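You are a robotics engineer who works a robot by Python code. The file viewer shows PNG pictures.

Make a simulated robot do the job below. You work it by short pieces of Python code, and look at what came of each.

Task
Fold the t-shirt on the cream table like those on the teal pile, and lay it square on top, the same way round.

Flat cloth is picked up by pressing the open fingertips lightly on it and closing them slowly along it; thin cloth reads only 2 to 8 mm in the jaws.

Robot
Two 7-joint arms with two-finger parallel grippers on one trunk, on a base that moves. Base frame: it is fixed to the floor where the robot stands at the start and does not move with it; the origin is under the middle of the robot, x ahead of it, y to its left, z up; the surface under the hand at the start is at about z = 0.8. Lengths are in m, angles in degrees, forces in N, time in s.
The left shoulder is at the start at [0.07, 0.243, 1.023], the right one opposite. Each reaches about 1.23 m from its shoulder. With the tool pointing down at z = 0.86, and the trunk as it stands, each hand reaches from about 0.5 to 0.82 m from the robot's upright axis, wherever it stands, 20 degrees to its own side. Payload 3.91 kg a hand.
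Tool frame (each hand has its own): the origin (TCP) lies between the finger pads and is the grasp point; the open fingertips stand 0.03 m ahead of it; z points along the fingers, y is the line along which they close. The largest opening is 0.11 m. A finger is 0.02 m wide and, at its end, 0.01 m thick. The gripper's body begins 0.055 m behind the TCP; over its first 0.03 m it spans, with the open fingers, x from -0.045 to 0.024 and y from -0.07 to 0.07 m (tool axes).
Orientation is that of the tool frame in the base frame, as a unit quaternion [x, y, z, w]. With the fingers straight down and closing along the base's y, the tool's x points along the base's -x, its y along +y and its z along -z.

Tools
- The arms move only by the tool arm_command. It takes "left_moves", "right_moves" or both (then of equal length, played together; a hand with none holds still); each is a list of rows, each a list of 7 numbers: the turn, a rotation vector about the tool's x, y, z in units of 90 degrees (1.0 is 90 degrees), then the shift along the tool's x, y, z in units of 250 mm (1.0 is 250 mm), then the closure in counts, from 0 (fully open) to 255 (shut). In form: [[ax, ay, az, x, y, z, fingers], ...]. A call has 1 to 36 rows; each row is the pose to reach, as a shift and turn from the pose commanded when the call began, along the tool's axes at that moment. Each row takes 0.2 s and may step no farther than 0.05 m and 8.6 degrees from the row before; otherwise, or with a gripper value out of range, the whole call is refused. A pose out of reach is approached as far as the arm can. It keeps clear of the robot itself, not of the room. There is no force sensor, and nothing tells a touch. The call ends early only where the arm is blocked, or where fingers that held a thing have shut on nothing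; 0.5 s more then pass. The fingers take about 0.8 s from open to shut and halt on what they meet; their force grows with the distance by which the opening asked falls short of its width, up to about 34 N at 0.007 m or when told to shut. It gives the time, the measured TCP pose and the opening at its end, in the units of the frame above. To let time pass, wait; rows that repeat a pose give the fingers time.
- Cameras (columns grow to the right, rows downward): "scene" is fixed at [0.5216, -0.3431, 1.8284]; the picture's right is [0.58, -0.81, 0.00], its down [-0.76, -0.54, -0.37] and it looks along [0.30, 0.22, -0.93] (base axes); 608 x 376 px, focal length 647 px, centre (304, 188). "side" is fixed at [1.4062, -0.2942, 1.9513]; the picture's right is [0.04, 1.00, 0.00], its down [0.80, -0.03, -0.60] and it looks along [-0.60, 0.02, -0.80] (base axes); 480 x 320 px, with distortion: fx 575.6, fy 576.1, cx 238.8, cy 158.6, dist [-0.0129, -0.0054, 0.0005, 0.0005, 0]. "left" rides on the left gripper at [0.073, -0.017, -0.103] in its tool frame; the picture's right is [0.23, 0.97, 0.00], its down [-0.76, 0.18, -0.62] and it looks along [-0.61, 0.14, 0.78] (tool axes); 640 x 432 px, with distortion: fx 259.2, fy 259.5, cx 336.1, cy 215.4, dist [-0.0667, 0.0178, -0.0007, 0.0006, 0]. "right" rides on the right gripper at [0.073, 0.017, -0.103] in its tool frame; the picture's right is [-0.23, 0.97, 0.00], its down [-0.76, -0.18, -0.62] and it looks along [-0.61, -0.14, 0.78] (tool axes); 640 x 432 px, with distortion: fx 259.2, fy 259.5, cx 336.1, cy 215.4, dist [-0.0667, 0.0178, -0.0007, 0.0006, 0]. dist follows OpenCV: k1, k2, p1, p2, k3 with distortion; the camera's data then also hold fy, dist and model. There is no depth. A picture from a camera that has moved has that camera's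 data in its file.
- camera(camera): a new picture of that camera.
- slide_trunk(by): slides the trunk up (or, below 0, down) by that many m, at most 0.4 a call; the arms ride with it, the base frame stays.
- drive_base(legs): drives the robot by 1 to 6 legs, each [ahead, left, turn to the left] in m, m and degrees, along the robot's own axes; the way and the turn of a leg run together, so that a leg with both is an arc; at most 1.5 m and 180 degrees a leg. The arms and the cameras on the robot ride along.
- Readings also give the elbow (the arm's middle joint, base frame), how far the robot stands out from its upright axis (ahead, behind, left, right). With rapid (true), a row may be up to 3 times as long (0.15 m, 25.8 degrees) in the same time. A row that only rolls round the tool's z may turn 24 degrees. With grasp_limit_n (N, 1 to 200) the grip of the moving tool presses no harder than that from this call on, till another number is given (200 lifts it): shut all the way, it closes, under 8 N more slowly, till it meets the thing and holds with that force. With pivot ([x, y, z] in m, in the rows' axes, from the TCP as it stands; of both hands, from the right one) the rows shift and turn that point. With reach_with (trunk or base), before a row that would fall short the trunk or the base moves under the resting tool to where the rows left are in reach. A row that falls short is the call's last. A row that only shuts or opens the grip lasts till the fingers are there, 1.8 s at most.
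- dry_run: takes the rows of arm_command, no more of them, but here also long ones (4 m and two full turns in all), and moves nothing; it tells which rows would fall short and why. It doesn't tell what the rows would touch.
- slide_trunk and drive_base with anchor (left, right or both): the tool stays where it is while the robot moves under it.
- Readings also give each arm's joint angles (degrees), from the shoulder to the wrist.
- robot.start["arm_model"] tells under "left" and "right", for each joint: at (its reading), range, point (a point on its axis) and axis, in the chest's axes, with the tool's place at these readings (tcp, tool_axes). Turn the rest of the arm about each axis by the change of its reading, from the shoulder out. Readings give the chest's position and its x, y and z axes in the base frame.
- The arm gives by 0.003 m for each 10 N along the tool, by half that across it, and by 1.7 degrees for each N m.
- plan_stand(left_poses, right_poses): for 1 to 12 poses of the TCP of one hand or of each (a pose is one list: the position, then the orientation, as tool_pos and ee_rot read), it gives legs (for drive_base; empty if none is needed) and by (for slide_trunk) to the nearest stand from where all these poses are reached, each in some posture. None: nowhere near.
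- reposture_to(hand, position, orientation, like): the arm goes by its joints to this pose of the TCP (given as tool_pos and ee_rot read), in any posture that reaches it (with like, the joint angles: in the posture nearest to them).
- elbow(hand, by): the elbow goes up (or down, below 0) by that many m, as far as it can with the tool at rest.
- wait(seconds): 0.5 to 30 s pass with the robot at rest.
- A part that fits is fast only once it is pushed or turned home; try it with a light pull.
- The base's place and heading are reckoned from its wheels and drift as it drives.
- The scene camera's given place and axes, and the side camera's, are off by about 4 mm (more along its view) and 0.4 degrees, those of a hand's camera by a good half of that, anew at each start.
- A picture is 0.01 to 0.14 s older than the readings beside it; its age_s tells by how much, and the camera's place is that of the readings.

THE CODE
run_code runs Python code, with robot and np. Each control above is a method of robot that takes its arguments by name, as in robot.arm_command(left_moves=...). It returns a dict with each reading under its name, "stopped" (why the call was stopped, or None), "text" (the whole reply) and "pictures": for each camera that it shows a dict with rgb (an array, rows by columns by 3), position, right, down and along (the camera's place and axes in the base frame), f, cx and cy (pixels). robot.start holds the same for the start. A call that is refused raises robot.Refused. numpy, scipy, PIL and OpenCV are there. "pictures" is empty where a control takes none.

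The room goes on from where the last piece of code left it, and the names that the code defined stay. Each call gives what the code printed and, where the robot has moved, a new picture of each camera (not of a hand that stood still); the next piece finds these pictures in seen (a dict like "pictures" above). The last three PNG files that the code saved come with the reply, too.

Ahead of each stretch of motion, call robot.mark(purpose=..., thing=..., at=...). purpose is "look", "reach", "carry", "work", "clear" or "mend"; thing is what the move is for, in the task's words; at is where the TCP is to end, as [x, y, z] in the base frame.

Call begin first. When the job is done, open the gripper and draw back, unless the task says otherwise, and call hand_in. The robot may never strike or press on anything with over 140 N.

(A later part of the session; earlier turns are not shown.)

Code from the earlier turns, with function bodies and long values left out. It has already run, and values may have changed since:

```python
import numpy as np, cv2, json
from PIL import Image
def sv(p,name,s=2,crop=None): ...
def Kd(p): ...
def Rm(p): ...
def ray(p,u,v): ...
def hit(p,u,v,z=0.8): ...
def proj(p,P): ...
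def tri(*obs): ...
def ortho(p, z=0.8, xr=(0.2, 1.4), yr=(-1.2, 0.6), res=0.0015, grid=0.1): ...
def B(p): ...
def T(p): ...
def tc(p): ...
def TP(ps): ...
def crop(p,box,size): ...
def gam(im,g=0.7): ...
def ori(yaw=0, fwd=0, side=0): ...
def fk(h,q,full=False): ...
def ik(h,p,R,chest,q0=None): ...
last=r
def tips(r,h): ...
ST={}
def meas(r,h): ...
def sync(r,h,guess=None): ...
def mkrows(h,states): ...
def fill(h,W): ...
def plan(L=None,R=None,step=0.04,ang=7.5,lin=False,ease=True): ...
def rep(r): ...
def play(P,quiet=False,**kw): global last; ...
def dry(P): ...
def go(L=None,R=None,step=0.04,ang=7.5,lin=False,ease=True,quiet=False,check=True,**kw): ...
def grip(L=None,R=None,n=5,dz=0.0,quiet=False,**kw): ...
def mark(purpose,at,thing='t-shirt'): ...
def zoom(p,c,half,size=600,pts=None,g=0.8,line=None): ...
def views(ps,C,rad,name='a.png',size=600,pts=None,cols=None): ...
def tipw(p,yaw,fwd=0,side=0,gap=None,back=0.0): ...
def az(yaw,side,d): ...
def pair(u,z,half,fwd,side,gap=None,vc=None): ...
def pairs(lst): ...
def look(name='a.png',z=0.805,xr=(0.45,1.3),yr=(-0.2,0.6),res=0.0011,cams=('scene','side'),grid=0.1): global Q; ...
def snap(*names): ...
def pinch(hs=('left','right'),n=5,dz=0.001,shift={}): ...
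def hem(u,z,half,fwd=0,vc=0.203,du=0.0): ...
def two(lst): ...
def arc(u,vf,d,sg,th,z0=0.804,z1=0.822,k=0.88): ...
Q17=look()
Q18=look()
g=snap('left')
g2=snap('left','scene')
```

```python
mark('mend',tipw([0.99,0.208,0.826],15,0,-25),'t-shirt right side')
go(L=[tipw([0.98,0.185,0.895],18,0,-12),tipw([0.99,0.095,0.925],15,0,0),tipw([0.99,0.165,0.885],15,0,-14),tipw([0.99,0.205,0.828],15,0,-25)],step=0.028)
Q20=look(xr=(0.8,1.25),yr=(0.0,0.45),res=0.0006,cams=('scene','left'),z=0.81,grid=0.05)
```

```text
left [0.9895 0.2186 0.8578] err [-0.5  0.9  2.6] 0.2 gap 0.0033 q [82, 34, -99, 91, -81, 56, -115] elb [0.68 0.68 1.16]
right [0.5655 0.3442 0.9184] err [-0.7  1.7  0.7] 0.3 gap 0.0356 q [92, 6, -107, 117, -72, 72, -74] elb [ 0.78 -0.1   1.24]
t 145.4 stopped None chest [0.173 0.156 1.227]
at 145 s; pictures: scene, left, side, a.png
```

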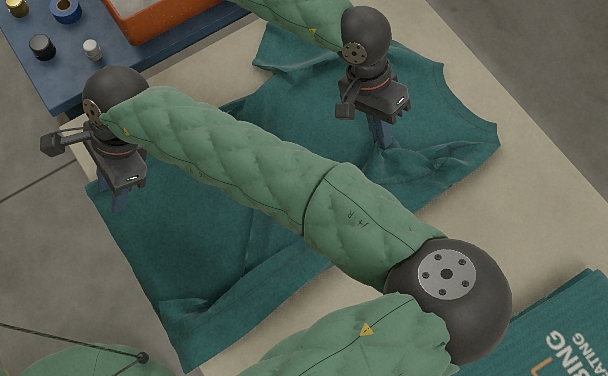

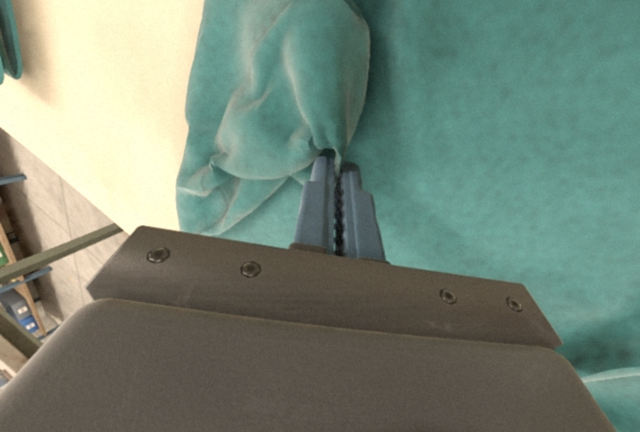

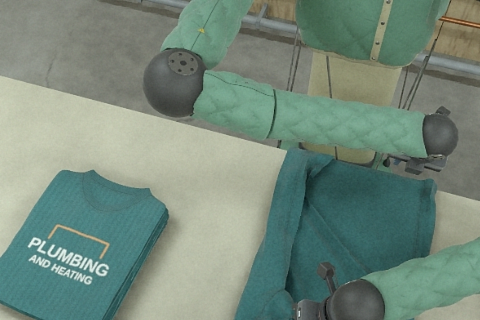

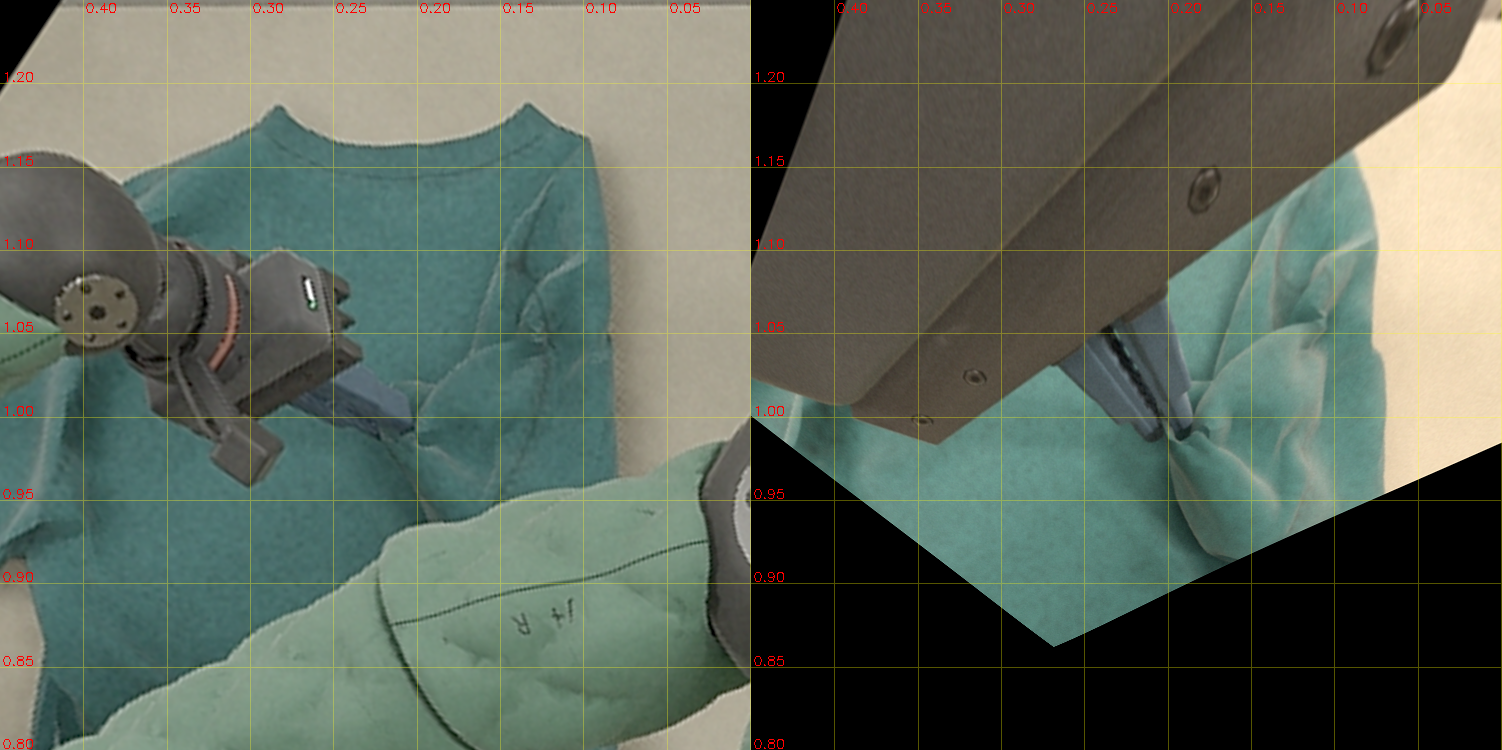

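```python
mark('clear',ST['left'],'t-shirt right sleeve')
go(L=[tipw([0.99,0.215,0.824],15,0,-25,0.03)],step=0.01,quiet=True)
mark('reach',tipw([0.995,0.52,0.803],0),'t-shirt left sleeve and hem corner')
go(L=[tipw([0.985,0.265,0.845],15,0,-25,0.036),tipw([0.98,0.37,0.90],8,0,-12,0.04)],R=[tipw([0.555,0.355,0.888],0,-22,-3,0.038),tipw([0.555,0.395,0.875],0,-20,0,0.04)],step=0.03)
Q21=look()
views([Q21['scene'],Q21['left'],Q21['side']],[0.99,0.17,0.82],0.13,name='b.png',size=600)
```

```text
left [0.9786 0.3774 0.9313] err [-1.4  1.1  2. ] 0.3 gap 0.0409 q [90, 46, -101, 96, -83, 70, -124] elb [0.62 0.76 1.22]
right [0.5645 0.3968 0.9034] err [-0.8  1.8  0.2] 0.4 gap 0.0387 q [91, 2, -106, 114, -77, 68, -73] elb [ 0.78 -0.06  1.22]
t 148.8 stopped None chest [0.172 0.157 1.226]
at 149 s; pictures: scene, right, left, side, a.png, b.png
```

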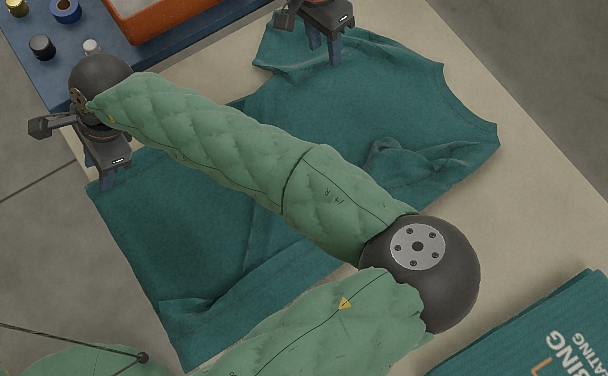

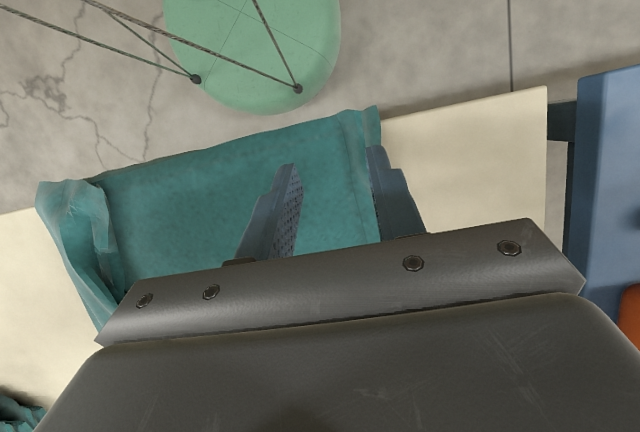

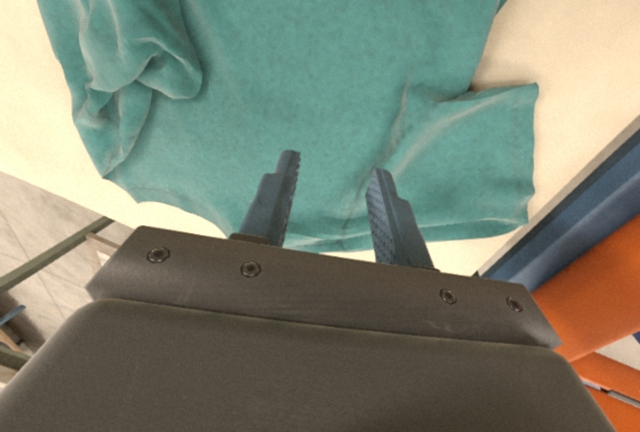

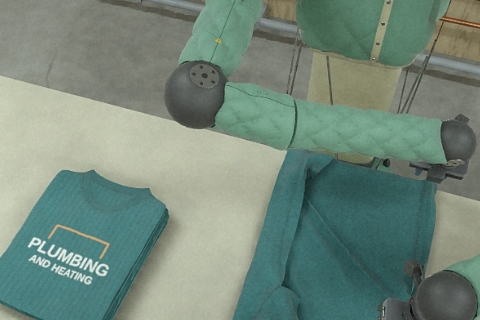

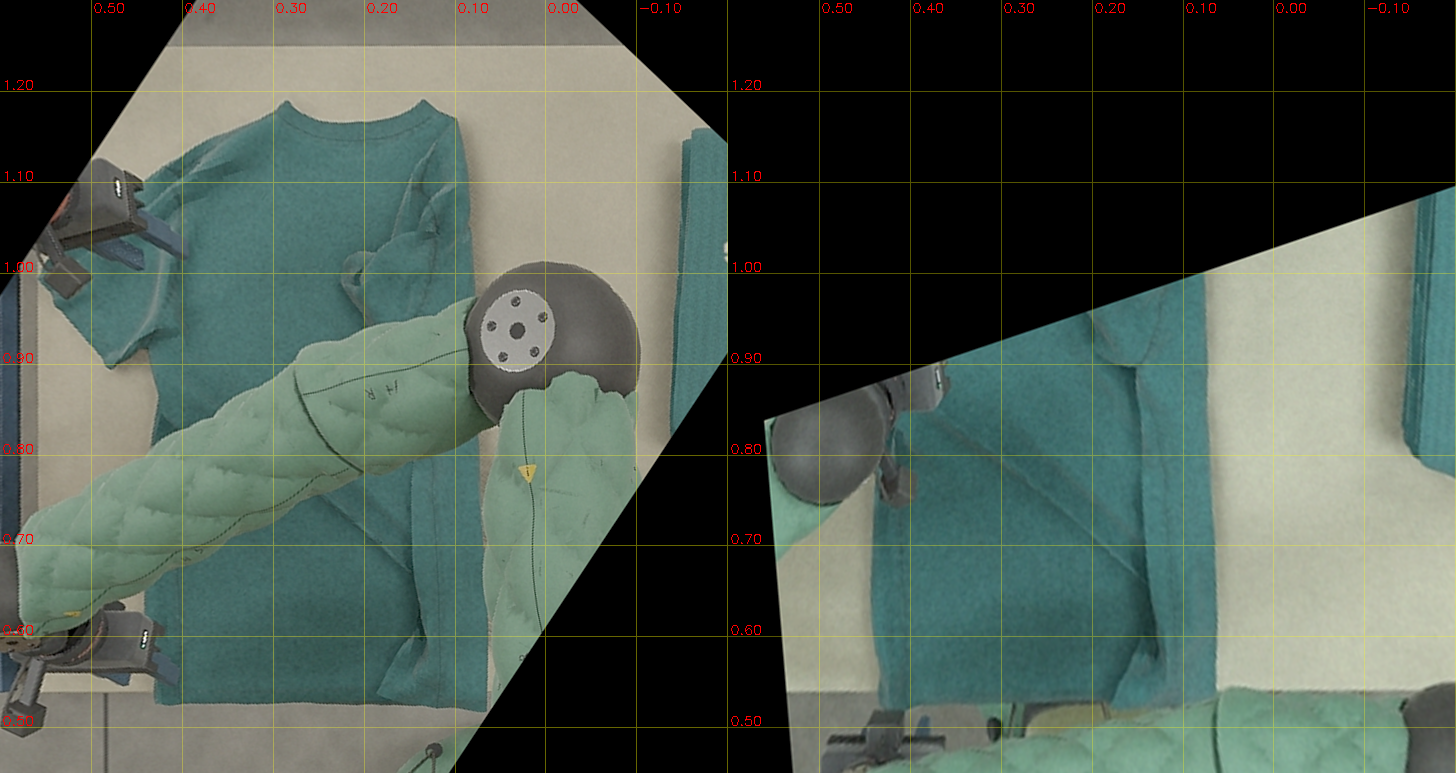

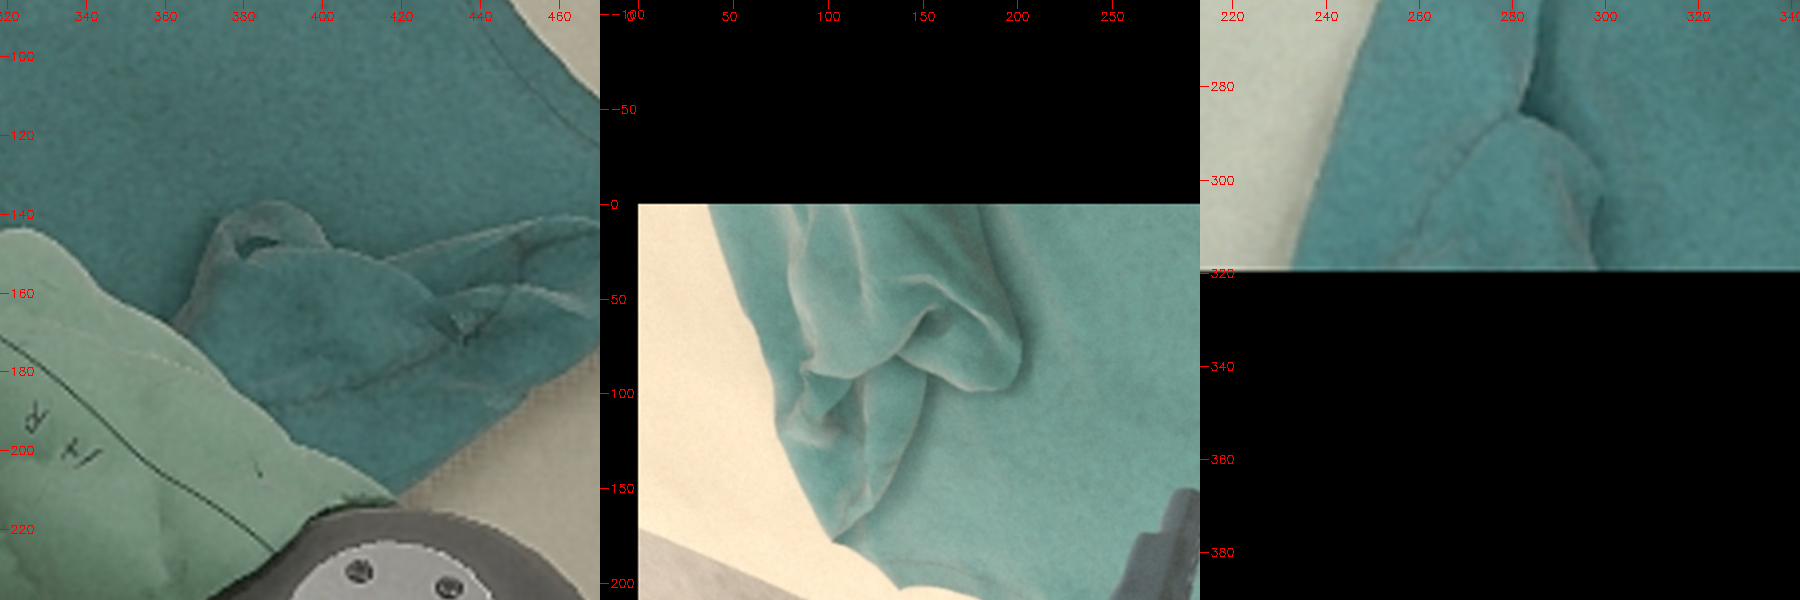

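```python
def hmap(pa,pb,xr,yr,zs,res=0.001,win=15):
    best=None;C=[]
    for z in zs:
        A,Bm=[cv2.cvtColor(ortho(p,z=z,xr=xr,yr=yr,res=res,grid=0),cv2.COLOR_RGB2GRAY).astype(np.float32) for p in(pa,pb)]
        A=np.log(A+5);Bm=np.log(Bm+5)
        A=cv2.GaussianBlur(A,(0,0),1.2)-cv2.GaussianBlur(A,(0,0),8);Bm=cv2.GaussianBlur(Bm,(0,0),1.4)-cv2.GaussianBlur(Bm,(0,0),8)
        f=lambda x:cv2.GaussianBlur(x,(0,0),win/2)
        C.append(f(A*Bm)/np.sqrt(f(A*A)*f(Bm*Bm)+1e-9))
    C=np.array(C);return np.array(zs)[C.argmax(0)],C.max(0)
H,Cc=hmap(Q21['scene'],Q21['left'],(0.92,1.18),(0.06,0.26),np.arange(0.80,0.86,0.002))
np.set_printoptions(linewidth=200,suppress=True)
print(np.where(Cc>0.55,((H-0.8)*1000).round(),-1)[::15,::15].astype(int))
for s,l in[((382,148),(160,40)),((434,165),(87,87)),((388,137),(198,92))]: print(tri((Q21['scene'],*s),(Q21['left'],*l)))
```

```text
[[ 6  6  6  8  8 10 10  6 -1  6  6 12 14  6]
 [ 4  4  4  6  6  8 10  6  6 -1  8 12 14  8]
 [ 6  6  4  6  6  8 12 18 -1 14 14 14 16  8]
 [-1 -1  6  4  4  4  4 -1 -1 18 -1 16 16  8]
 [20 -1  6  4  6  6 34 -1 18 18 -1 16 18 10]
 [ 4  4  6 -1  4 -1 -1 -1 -1 -1 -1 -1 18 10]
 [ 4  4  4  4  4  4 -1 -1 -1 -1 18 -1 20 10]
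 [ 4  4  4 -1  4 -1 12 -1 -1 -1  2 -1 16  6]
 [ 4  4  4  4 -1 -1 10 -1 26 46 46 -1 -1  8]
 [ 4  4  4 -1 -1 10 10 -1 -1 48 28 -1 16  8]
 [-1  4 -1 -1 14 16 -1 -1 36 -1 -1 -1 16 10]
 [ 4 -1 -1 16 18 18 38 38  2 -1 -1 -1 18 10]
 [ 4 -1 -1 -1 -1 -1 -1 -1 -1 -1 -1 -1 -1  0]
 [ 6  8 10 -1 -1 -1 -1 -1 -1 -1 -1 -1 -1 -1]
 [-1  8 10 10 -1 -1 -1 -1 -1 -1 -1 -1 -1 -1]
 [-1 -1 -1 -1 -1 -1 -1 -1 -1 -1 -1 -1 -1 -1]
 [-1 -1 -1 -1 -1 -1 -1 -1 -1 -1 -1 -1 -1 -1]
 [-1 -1 -1 -1 -1 -1 -1 -1 -1 -1 -1 -1 -1 -1]]
(array([0.9772, 0.1987, 0.8309]), [0.0063, 0.0063])
(array([1.0376, 0.1245, 0.8324]), [0.0, 0.0])
(array([1.012 , 0.2183, 0.8053]), [0.0027, 0.0027])
at 149 s; pictures: none, as the robot has not moved
```

```python
mark('mend',tipw([0.985,0.17,0.818],0),'t-shirt right sleeve')
go(L=[tipw([0.985,0.20,0.885],2,0,-3,0.045),tipw([0.985,0.172,0.815],0,0,0,0.045)],step=0.035,quiet=True)
pinch(('left',),dz=0)
assert last['left_finger_gap']>0.0012
mark('mend',tipw([0.985,-0.025,0.825],0,0,25),'t-shirt right sleeve')
go(L=[tipw([0.985,0.145,0.875],0,0,5),tipw([0.985,0.07,0.905],0,0,12),tipw([0.985,0.0,0.87],0,0,20),tipw([0.985,-0.028,0.825],0,0,22)],step=0.028)
Q22=look(xr=(0.8,1.25),yr=(-0.18,0.27),res=0.0006,cams=('scene','left'),z=0.81,grid=0.05)
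```

```text
left [0.9848 0.1725 0.8478] err [-0.2  0.5  2.8] 0.3 gap 0.0035 q [88, 23, -107, 88, -92, 72, -114] elb [0.73 0.58 1.2 ]
right [0.5644 0.3964 0.9034] err [-0.8  1.4  0.2] 0.4 gap 0.0387 q [90, 2, -106, 114, -77, 68, -73] elb [ 0.78 -0.06  1.22]
t 153.0 stopped None chest [0.173 0.155 1.228]
left [ 0.9841 -0.0402  0.8558] err [-0.9 -1.   3. ] 0.2 gap 0.0035 q [90, -7, -114, 64, -88, 89, -111] elb [0.76 0.31 1.22]
right [0.5645 0.395  0.9038] err [-0.7  0.   0.6] 0.4 gap 0.0387 q [90, 2, -107, 113, -77, 68, -73] elb [ 0.78 -0.06  1.23]
t 156.6 stopped None chest [0.173 0.152 1.23 ]
at 157 s; pictures: scene, left, side, a.png
```

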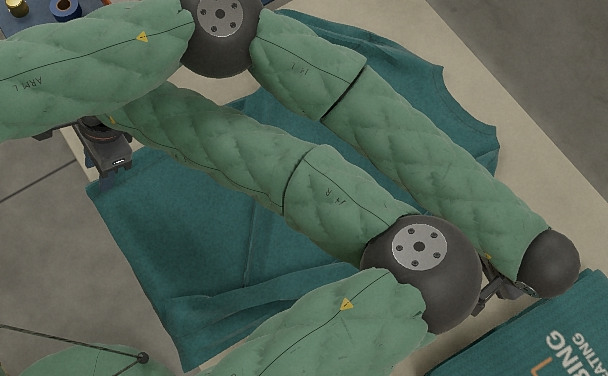

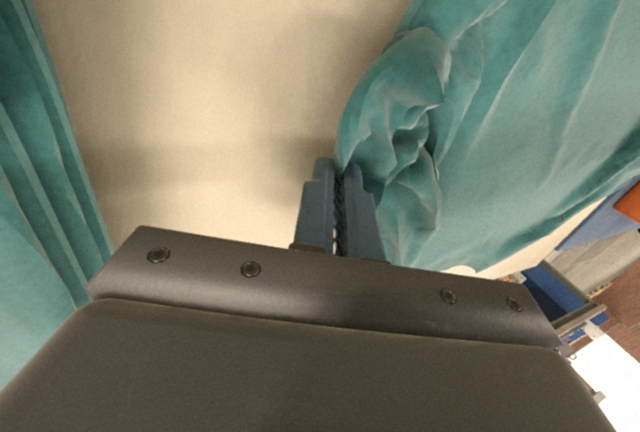

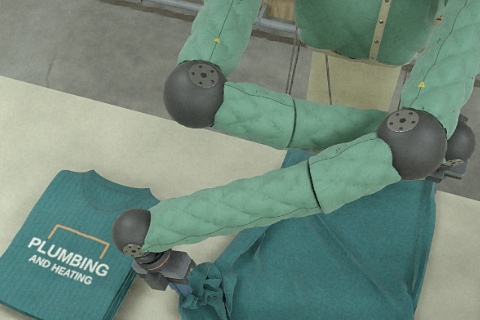

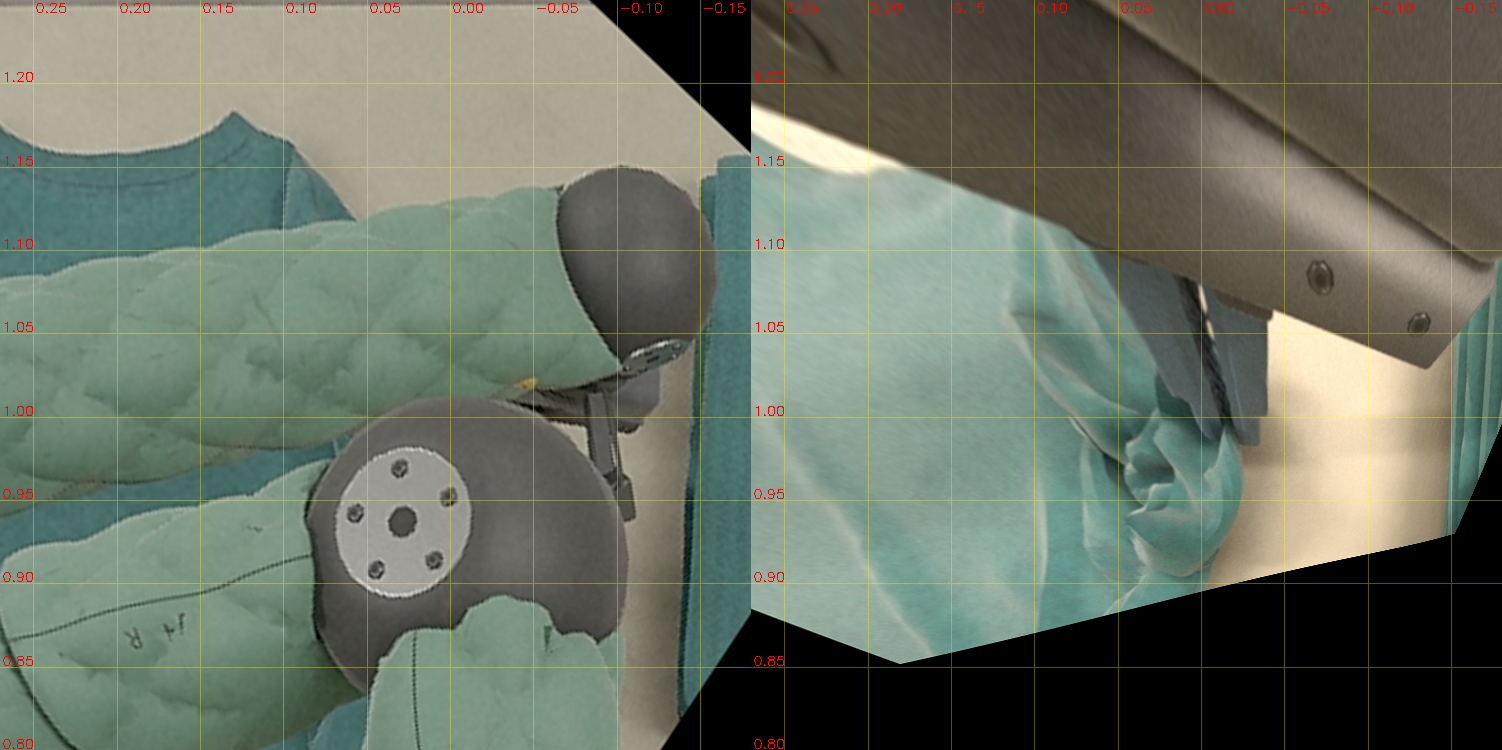

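```python
go(L=[tipw([0.985,-0.04,0.82],0,0,22,0.028)],step=0.01,quiet=True)
mark('mend',tipw([1.0,0.01,0.90],0),'t-shirt right sleeve')
go(L=[tipw([0.99,-0.06,0.86],0,0,18,0.03),tipw([0.985,0.0,0.905],0,0,0,0.035)],R=[tipw([0.555,0.26,0.89],0,-22,0,0.04),tipw([0.555,0.11,0.88],0,-22,0,0.04)],step=0.04)
Q23=look()
views([Q23['scene'],Q23['left'],Q23['side']],[0.985,0.02,0.825],0.09,name='b.png',size=620)
```

```text
left [0.9843 0.0003 0.9383] err [-0.7  0.3  3.3] 0.3 gap 0.035 q [95, 7, -108, 79, -82, 74, -111] elb [0.76 0.44 1.27]
right [0.5651 0.1118 0.9089] err [-1.2  1.8  1.1] 0.2 gap 0.0387 q [94, 34, -114, 136, -81, 69, -83] elb [ 0.71 -0.35  1.25]
t 161.4 stopped None chest [0.173 0.15  1.226]
at 161 s; pictures: scene, right, left, side, a.png, b.png
```

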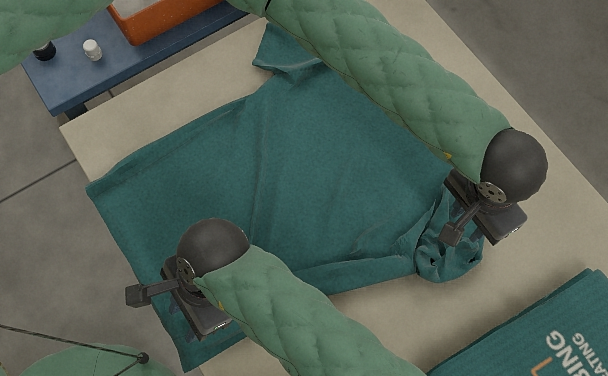

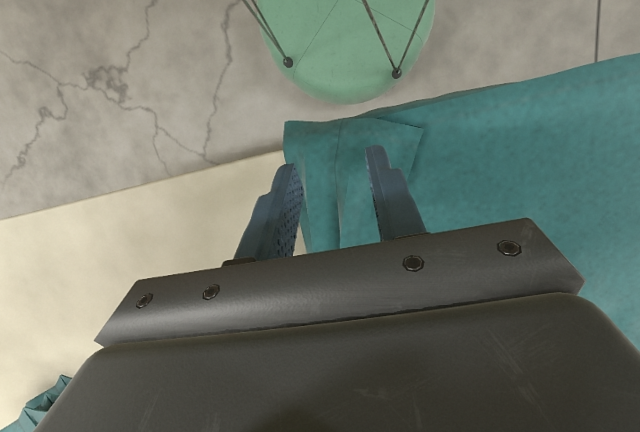

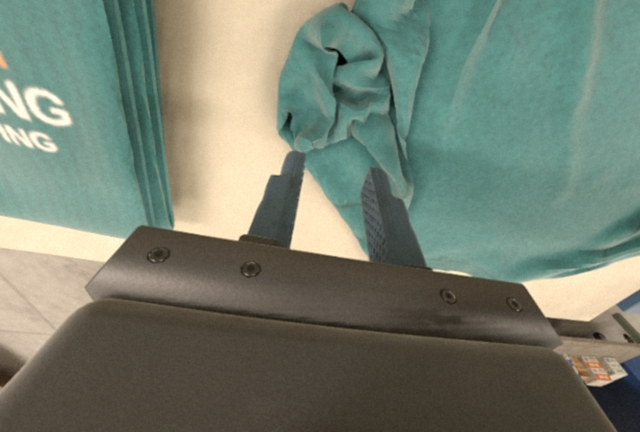

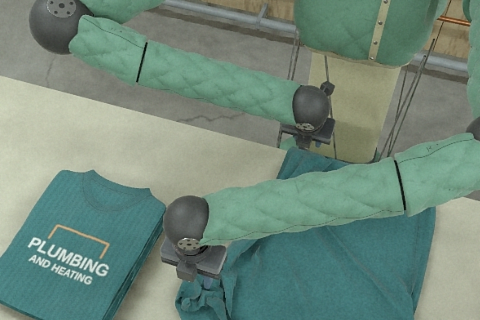

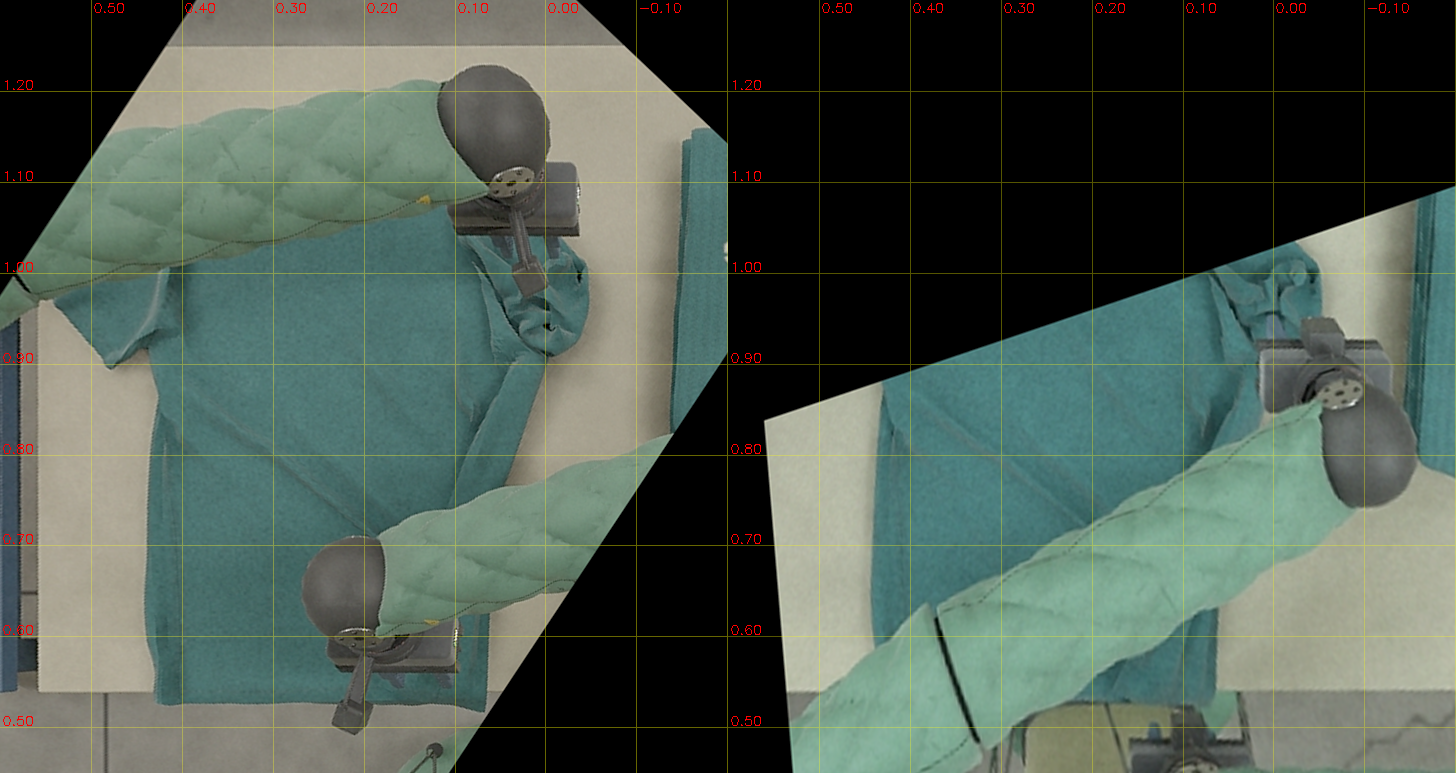

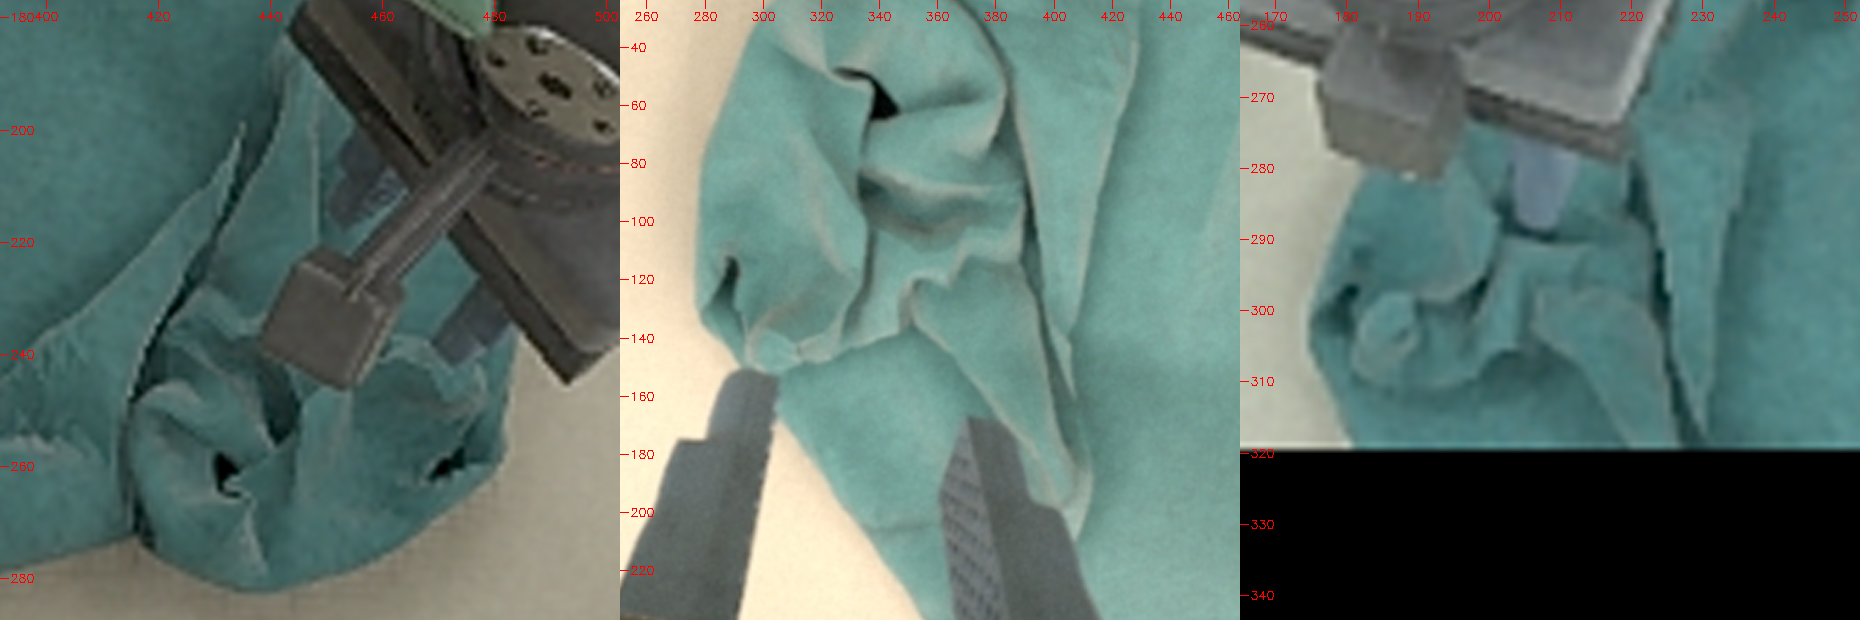

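```python
def avg(n,k=5):
    ps=[snap(n)[n] for _ in range(k)];p=dict(ps[0]);p['rgb']=np.mean([q['rgb'].astype(np.float32) for q in ps],0);return p
def enh(p,c,half,size=900):
    G=np.array(p['rgb'],np.float32)[...,1];x0,y0=int(max(c[0]-half,0)),int(max(c[1]-half,0))
    sub=np.array(p['rgb'],np.float32)[y0:int(c[1]+half),x0:int(c[0]+half)];m=sub[...,1]>sub[...,0]*1.12
    lo,hi=np.percentile(sub.mean(2)[m],[1,99.7]);g=np.clip((np.array(p['rgb'],np.float32).mean(2)-lo)/(hi-lo),0,1)*255
    q=dict(p);q['rgb']=np.repeat(g[...,None],3,2).astype(np.uint8);return zoom(q,c,half,size,g=1.0)
pl=avg('left')
Image.fromarray(np.hstack([enh(pl,(345,90),90),enh(Q22['left'],(400,130),110)])).save('a.png')
Image.fromarray(np.hstack([enh(Q23['scene'],(450,248),40,600),enh(Q23['side'],(203,293),34,600),enh(Q22['side'],(203,293),34,600)])).save('b.png')
```

```text
at 161 s; pictures: a.png, b.png
```

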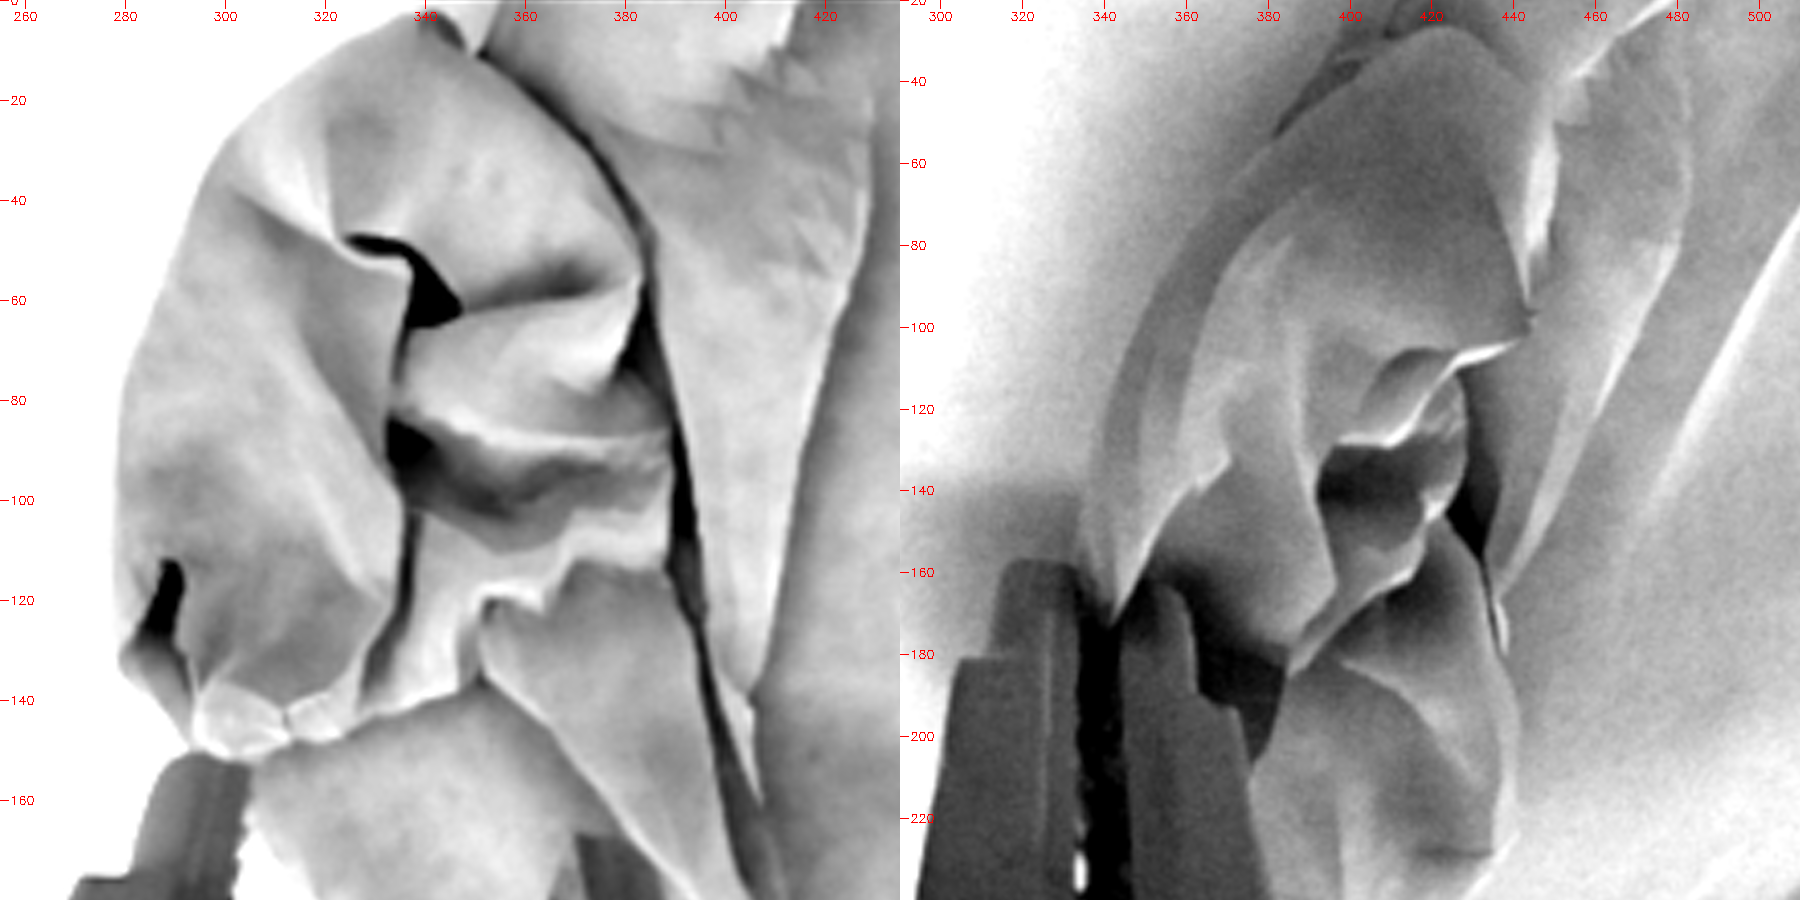

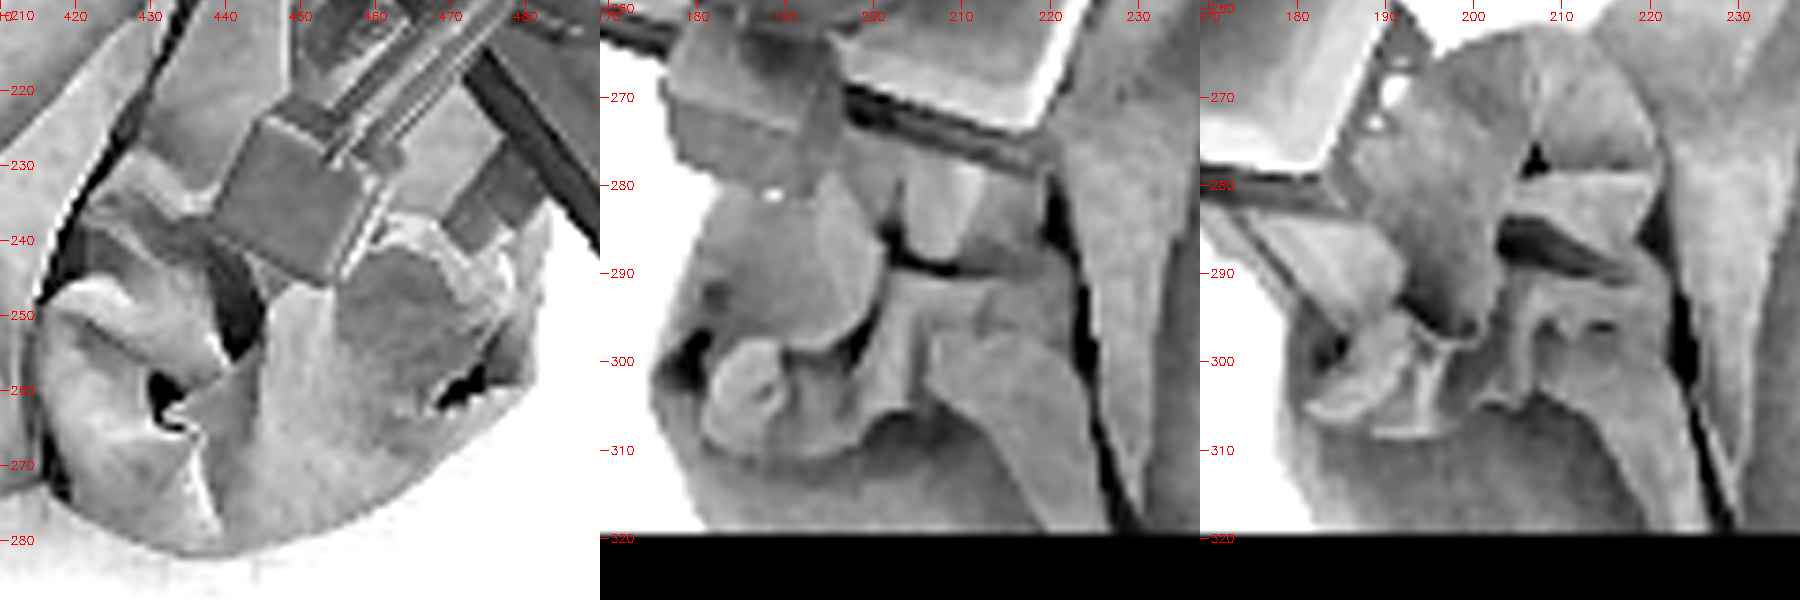

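```python
L_,S_,C_=Q23['left'],Q23['side'],Q23['scene']
print('piece',tri((L_,303,143),(S_,186,302),(C_,473,247)))
print('edge',tri((L_,336,100),(S_,201,288),(C_,448,246)))
print('edge2',tri((L_,327,138),(S_,197,298),(C_,461,240)))
print('low corner',tri((L_,323,48),(C_,434,265)))
print('ridge',tri((L_,388,112),(S_,222,297),(C_,428,228)),tri((L_,351,137),(S_,204,305)))
print('hole',tri((L_,288,120),(S_,179,300),(C_,471,260)))
print('shoulder seam',hit(L_,335,205,0.808),hit(L_,408,200,0.815))
```

```text
piece (array([ 1.0048, -0.0228,  0.8261]), [0.0013, 0.0006, 0.001])
edge (array([ 0.9668, -0.0023,  0.8308]), [0.0035, 0.0012, 0.0032])
edge2 (array([ 0.9927, -0.0035,  0.8339]), [0.0013, 0.0013, 0.0008])
low corner (array([ 0.928 , -0.0171,  0.8471]), [0.0033, 0.0033])
ridge (array([0.9666, 0.0431, 0.8164]), [0.0006, 0.0004, 0.0011]) (array([0.9952, 0.0155, 0.8185]), [0.0019, 0.0019])
hole (array([ 0.9964, -0.0398,  0.8056]), [0.0008, 0.003, 0.0037])
shoulder seam [1.07853695 0.02181737 0.808     ] [1.04945137 0.09554141 0.815     ]
at 161 s; pictures: none, as the robot has not moved
```

```python
mark('mend',tipw([0.992,-0.006,0.816],0),'t-shirt right sleeve')
go(L=[tipw([0.992,-0.007,0.8155],0,0,0,0.036)],step=0.025,quiet=True)
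g=snap('left')
pinch(('left',),dz=0)
assert last['left_finger_gap']>0.0008
mark('mend',tipw([1.0,0.04,0.98],0),'t-shirt right sleeve')
go(L=[tipw([0.995,-0.03,0.90],0,0,0),tipw([1.0,0.03,0.98],0,0,-5)],step=0.028)
Q24=look()
views([Q24['scene'],Q24['left'],Q24['side']],[0.99,0.04,0.89],0.14,name='b.png',size=620)
Image.fromarray(zoom(g['left'],(335,150),110,700)).save('c.png')
```

```text
left [ 0.9918 -0.0068  0.8487] err [-0.2  0.2  3.2] 0.3 gap 0.0022 q [90, 5, -110, 74, -85, 70, -111] elb [0.77 0.42 1.21]
right [0.5652 0.1111 0.9088] err [-1.   1.1  1. ] 0.2 gap 0.0387 q [94, 34, -114, 136, -81, 69, -83] elb [ 0.71 -0.35  1.25]
t 164.3 stopped None chest [0.173 0.15  1.227]
left [0.9992 0.033  1.0134] err [-0.8  0.4  3.5] 0.2 gap 0.0022 q [98, 12, -103, 82, -79, 75, -114] elb [0.75 0.49 1.29]
right [0.565  0.1111 0.9089] err [-1.2  1.1  1.1] 0.2 gap 0.0387 q [94, 34, -114, 136, -81, 69, -83] elb [ 0.71 -0.36  1.25]
t 166.3 stopped None chest [0.173 0.151 1.226]
at 167 s; pictures: scene, left, side, a.png, b.png, c.png
```

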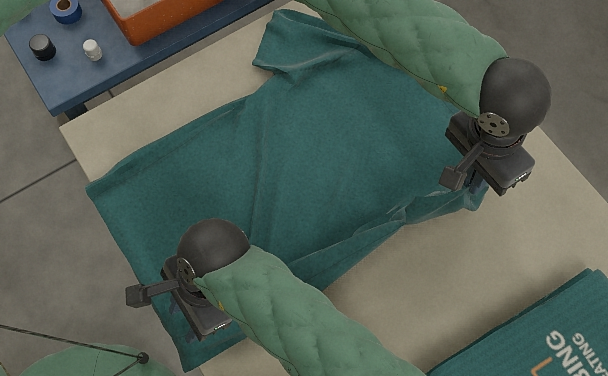

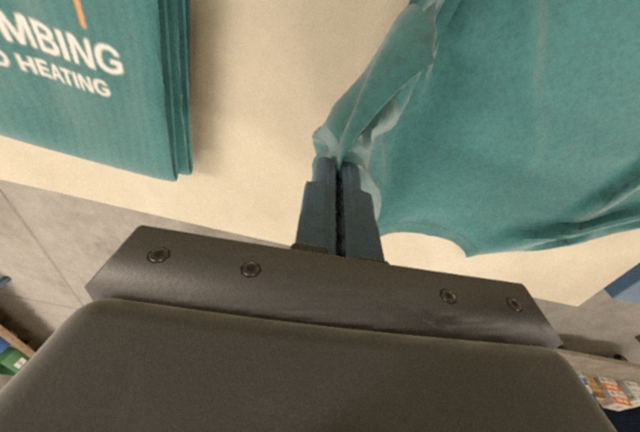

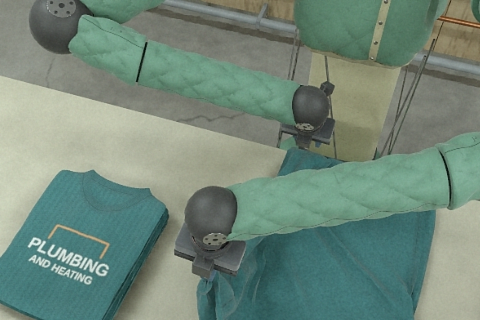

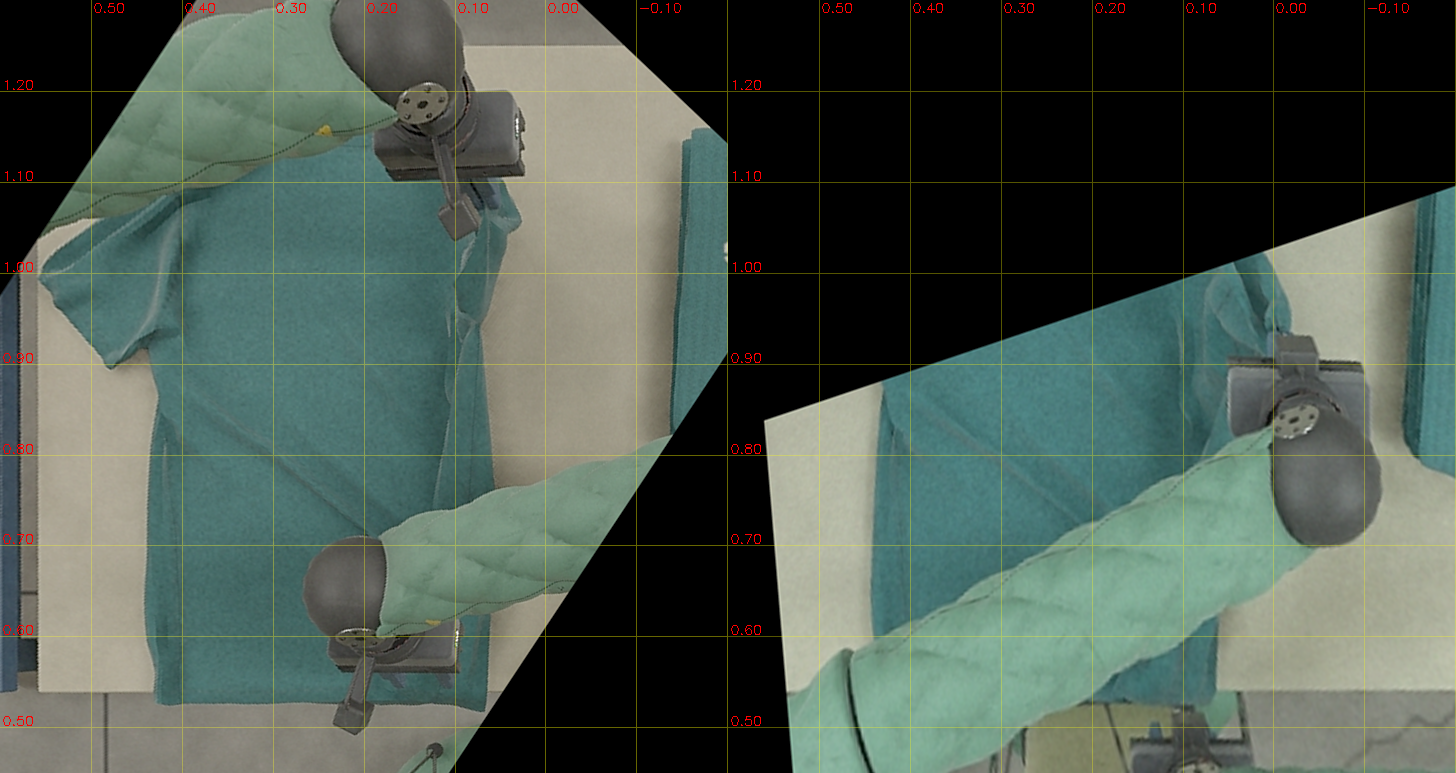

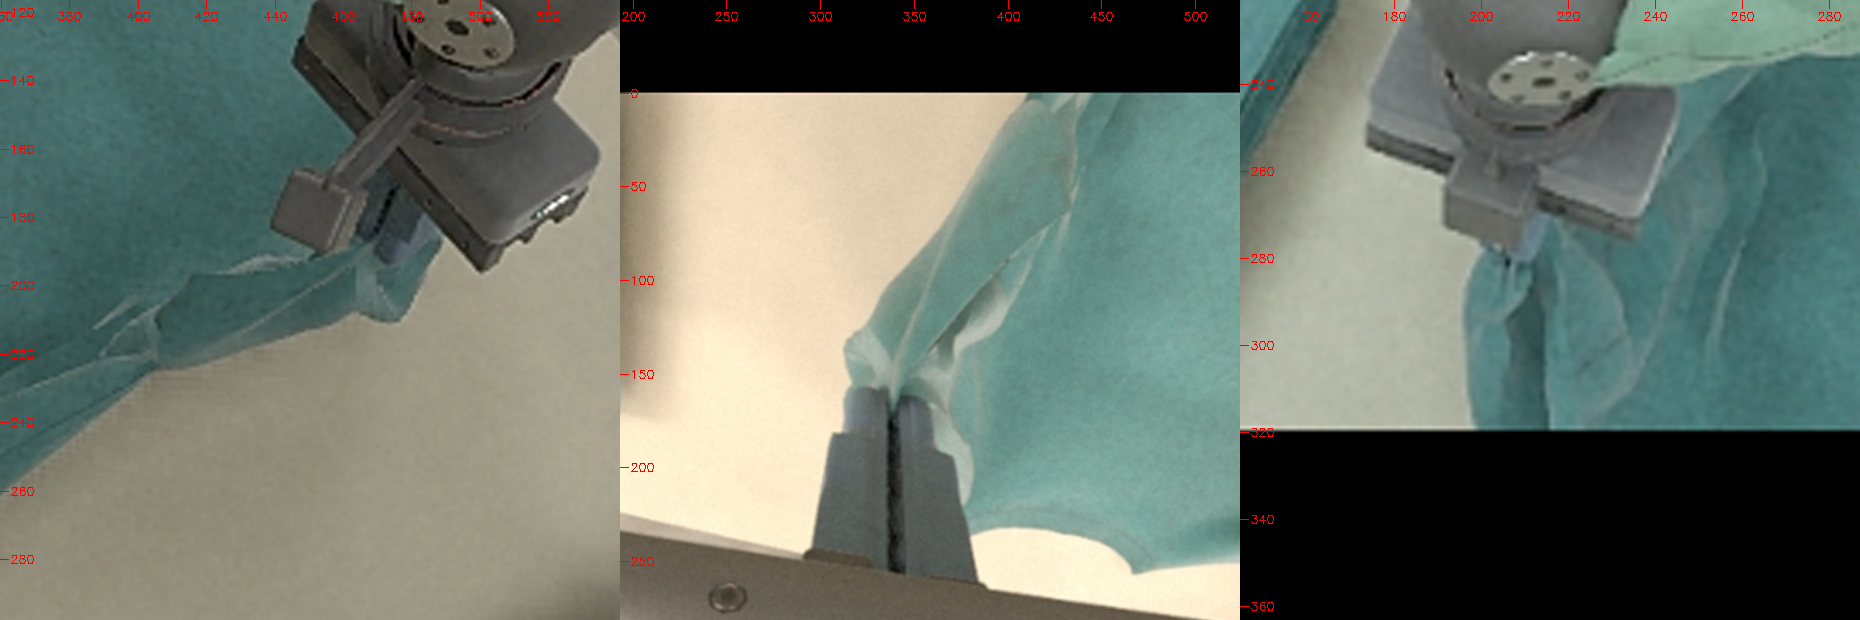

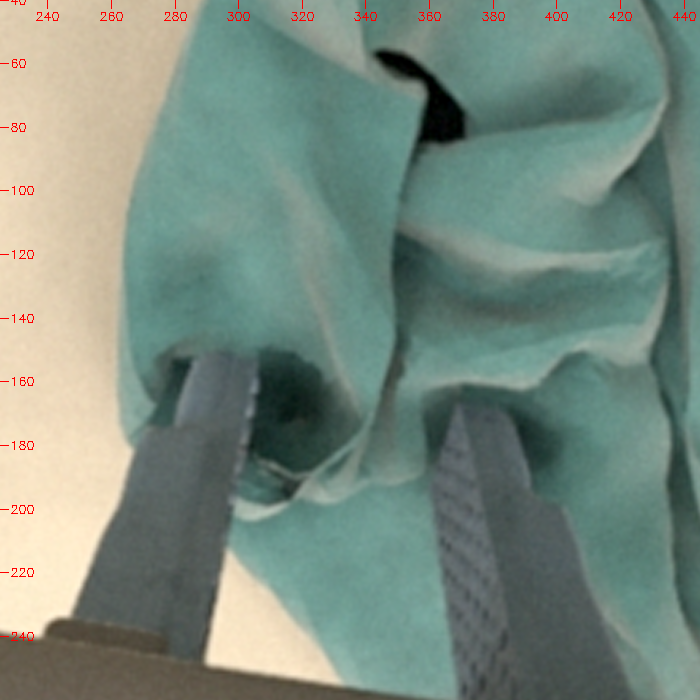

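```python
mark('work',tipw([1.0,0.222,0.83],0,0,-35),'t-shirt right side')
go(L=[tipw([1.0,0.10,0.96],0,0,-14),tipw([1.0,0.18,0.905],0,0,-26),tipw([1.0,0.222,0.835],0,0,-35)],step=0.028)
Q25=look()
views([Q25['scene'],Q25['left'],Q25['side']],[1.0,0.16,0.82],0.14,name='b.png',size=620)
```

```text
left [0.9991 0.2395 0.8617] err [-0.9  0.3  2.1] 0.0 gap 0.0022 q [79, 38, -96, 90, -72, 52, -140] elb [0.66 0.71 1.14]
right [0.5651 0.1127 0.9089] err [-1.1  2.7  1.1] 0.3 gap 0.0387 q [94, 34, -114, 136, -81, 69, -83] elb [ 0.71 -0.36  1.25]
t 170.4 stopped None chest [0.172 0.153 1.226]
at 170 s; pictures: scene, left, side, a.png, b.png
```

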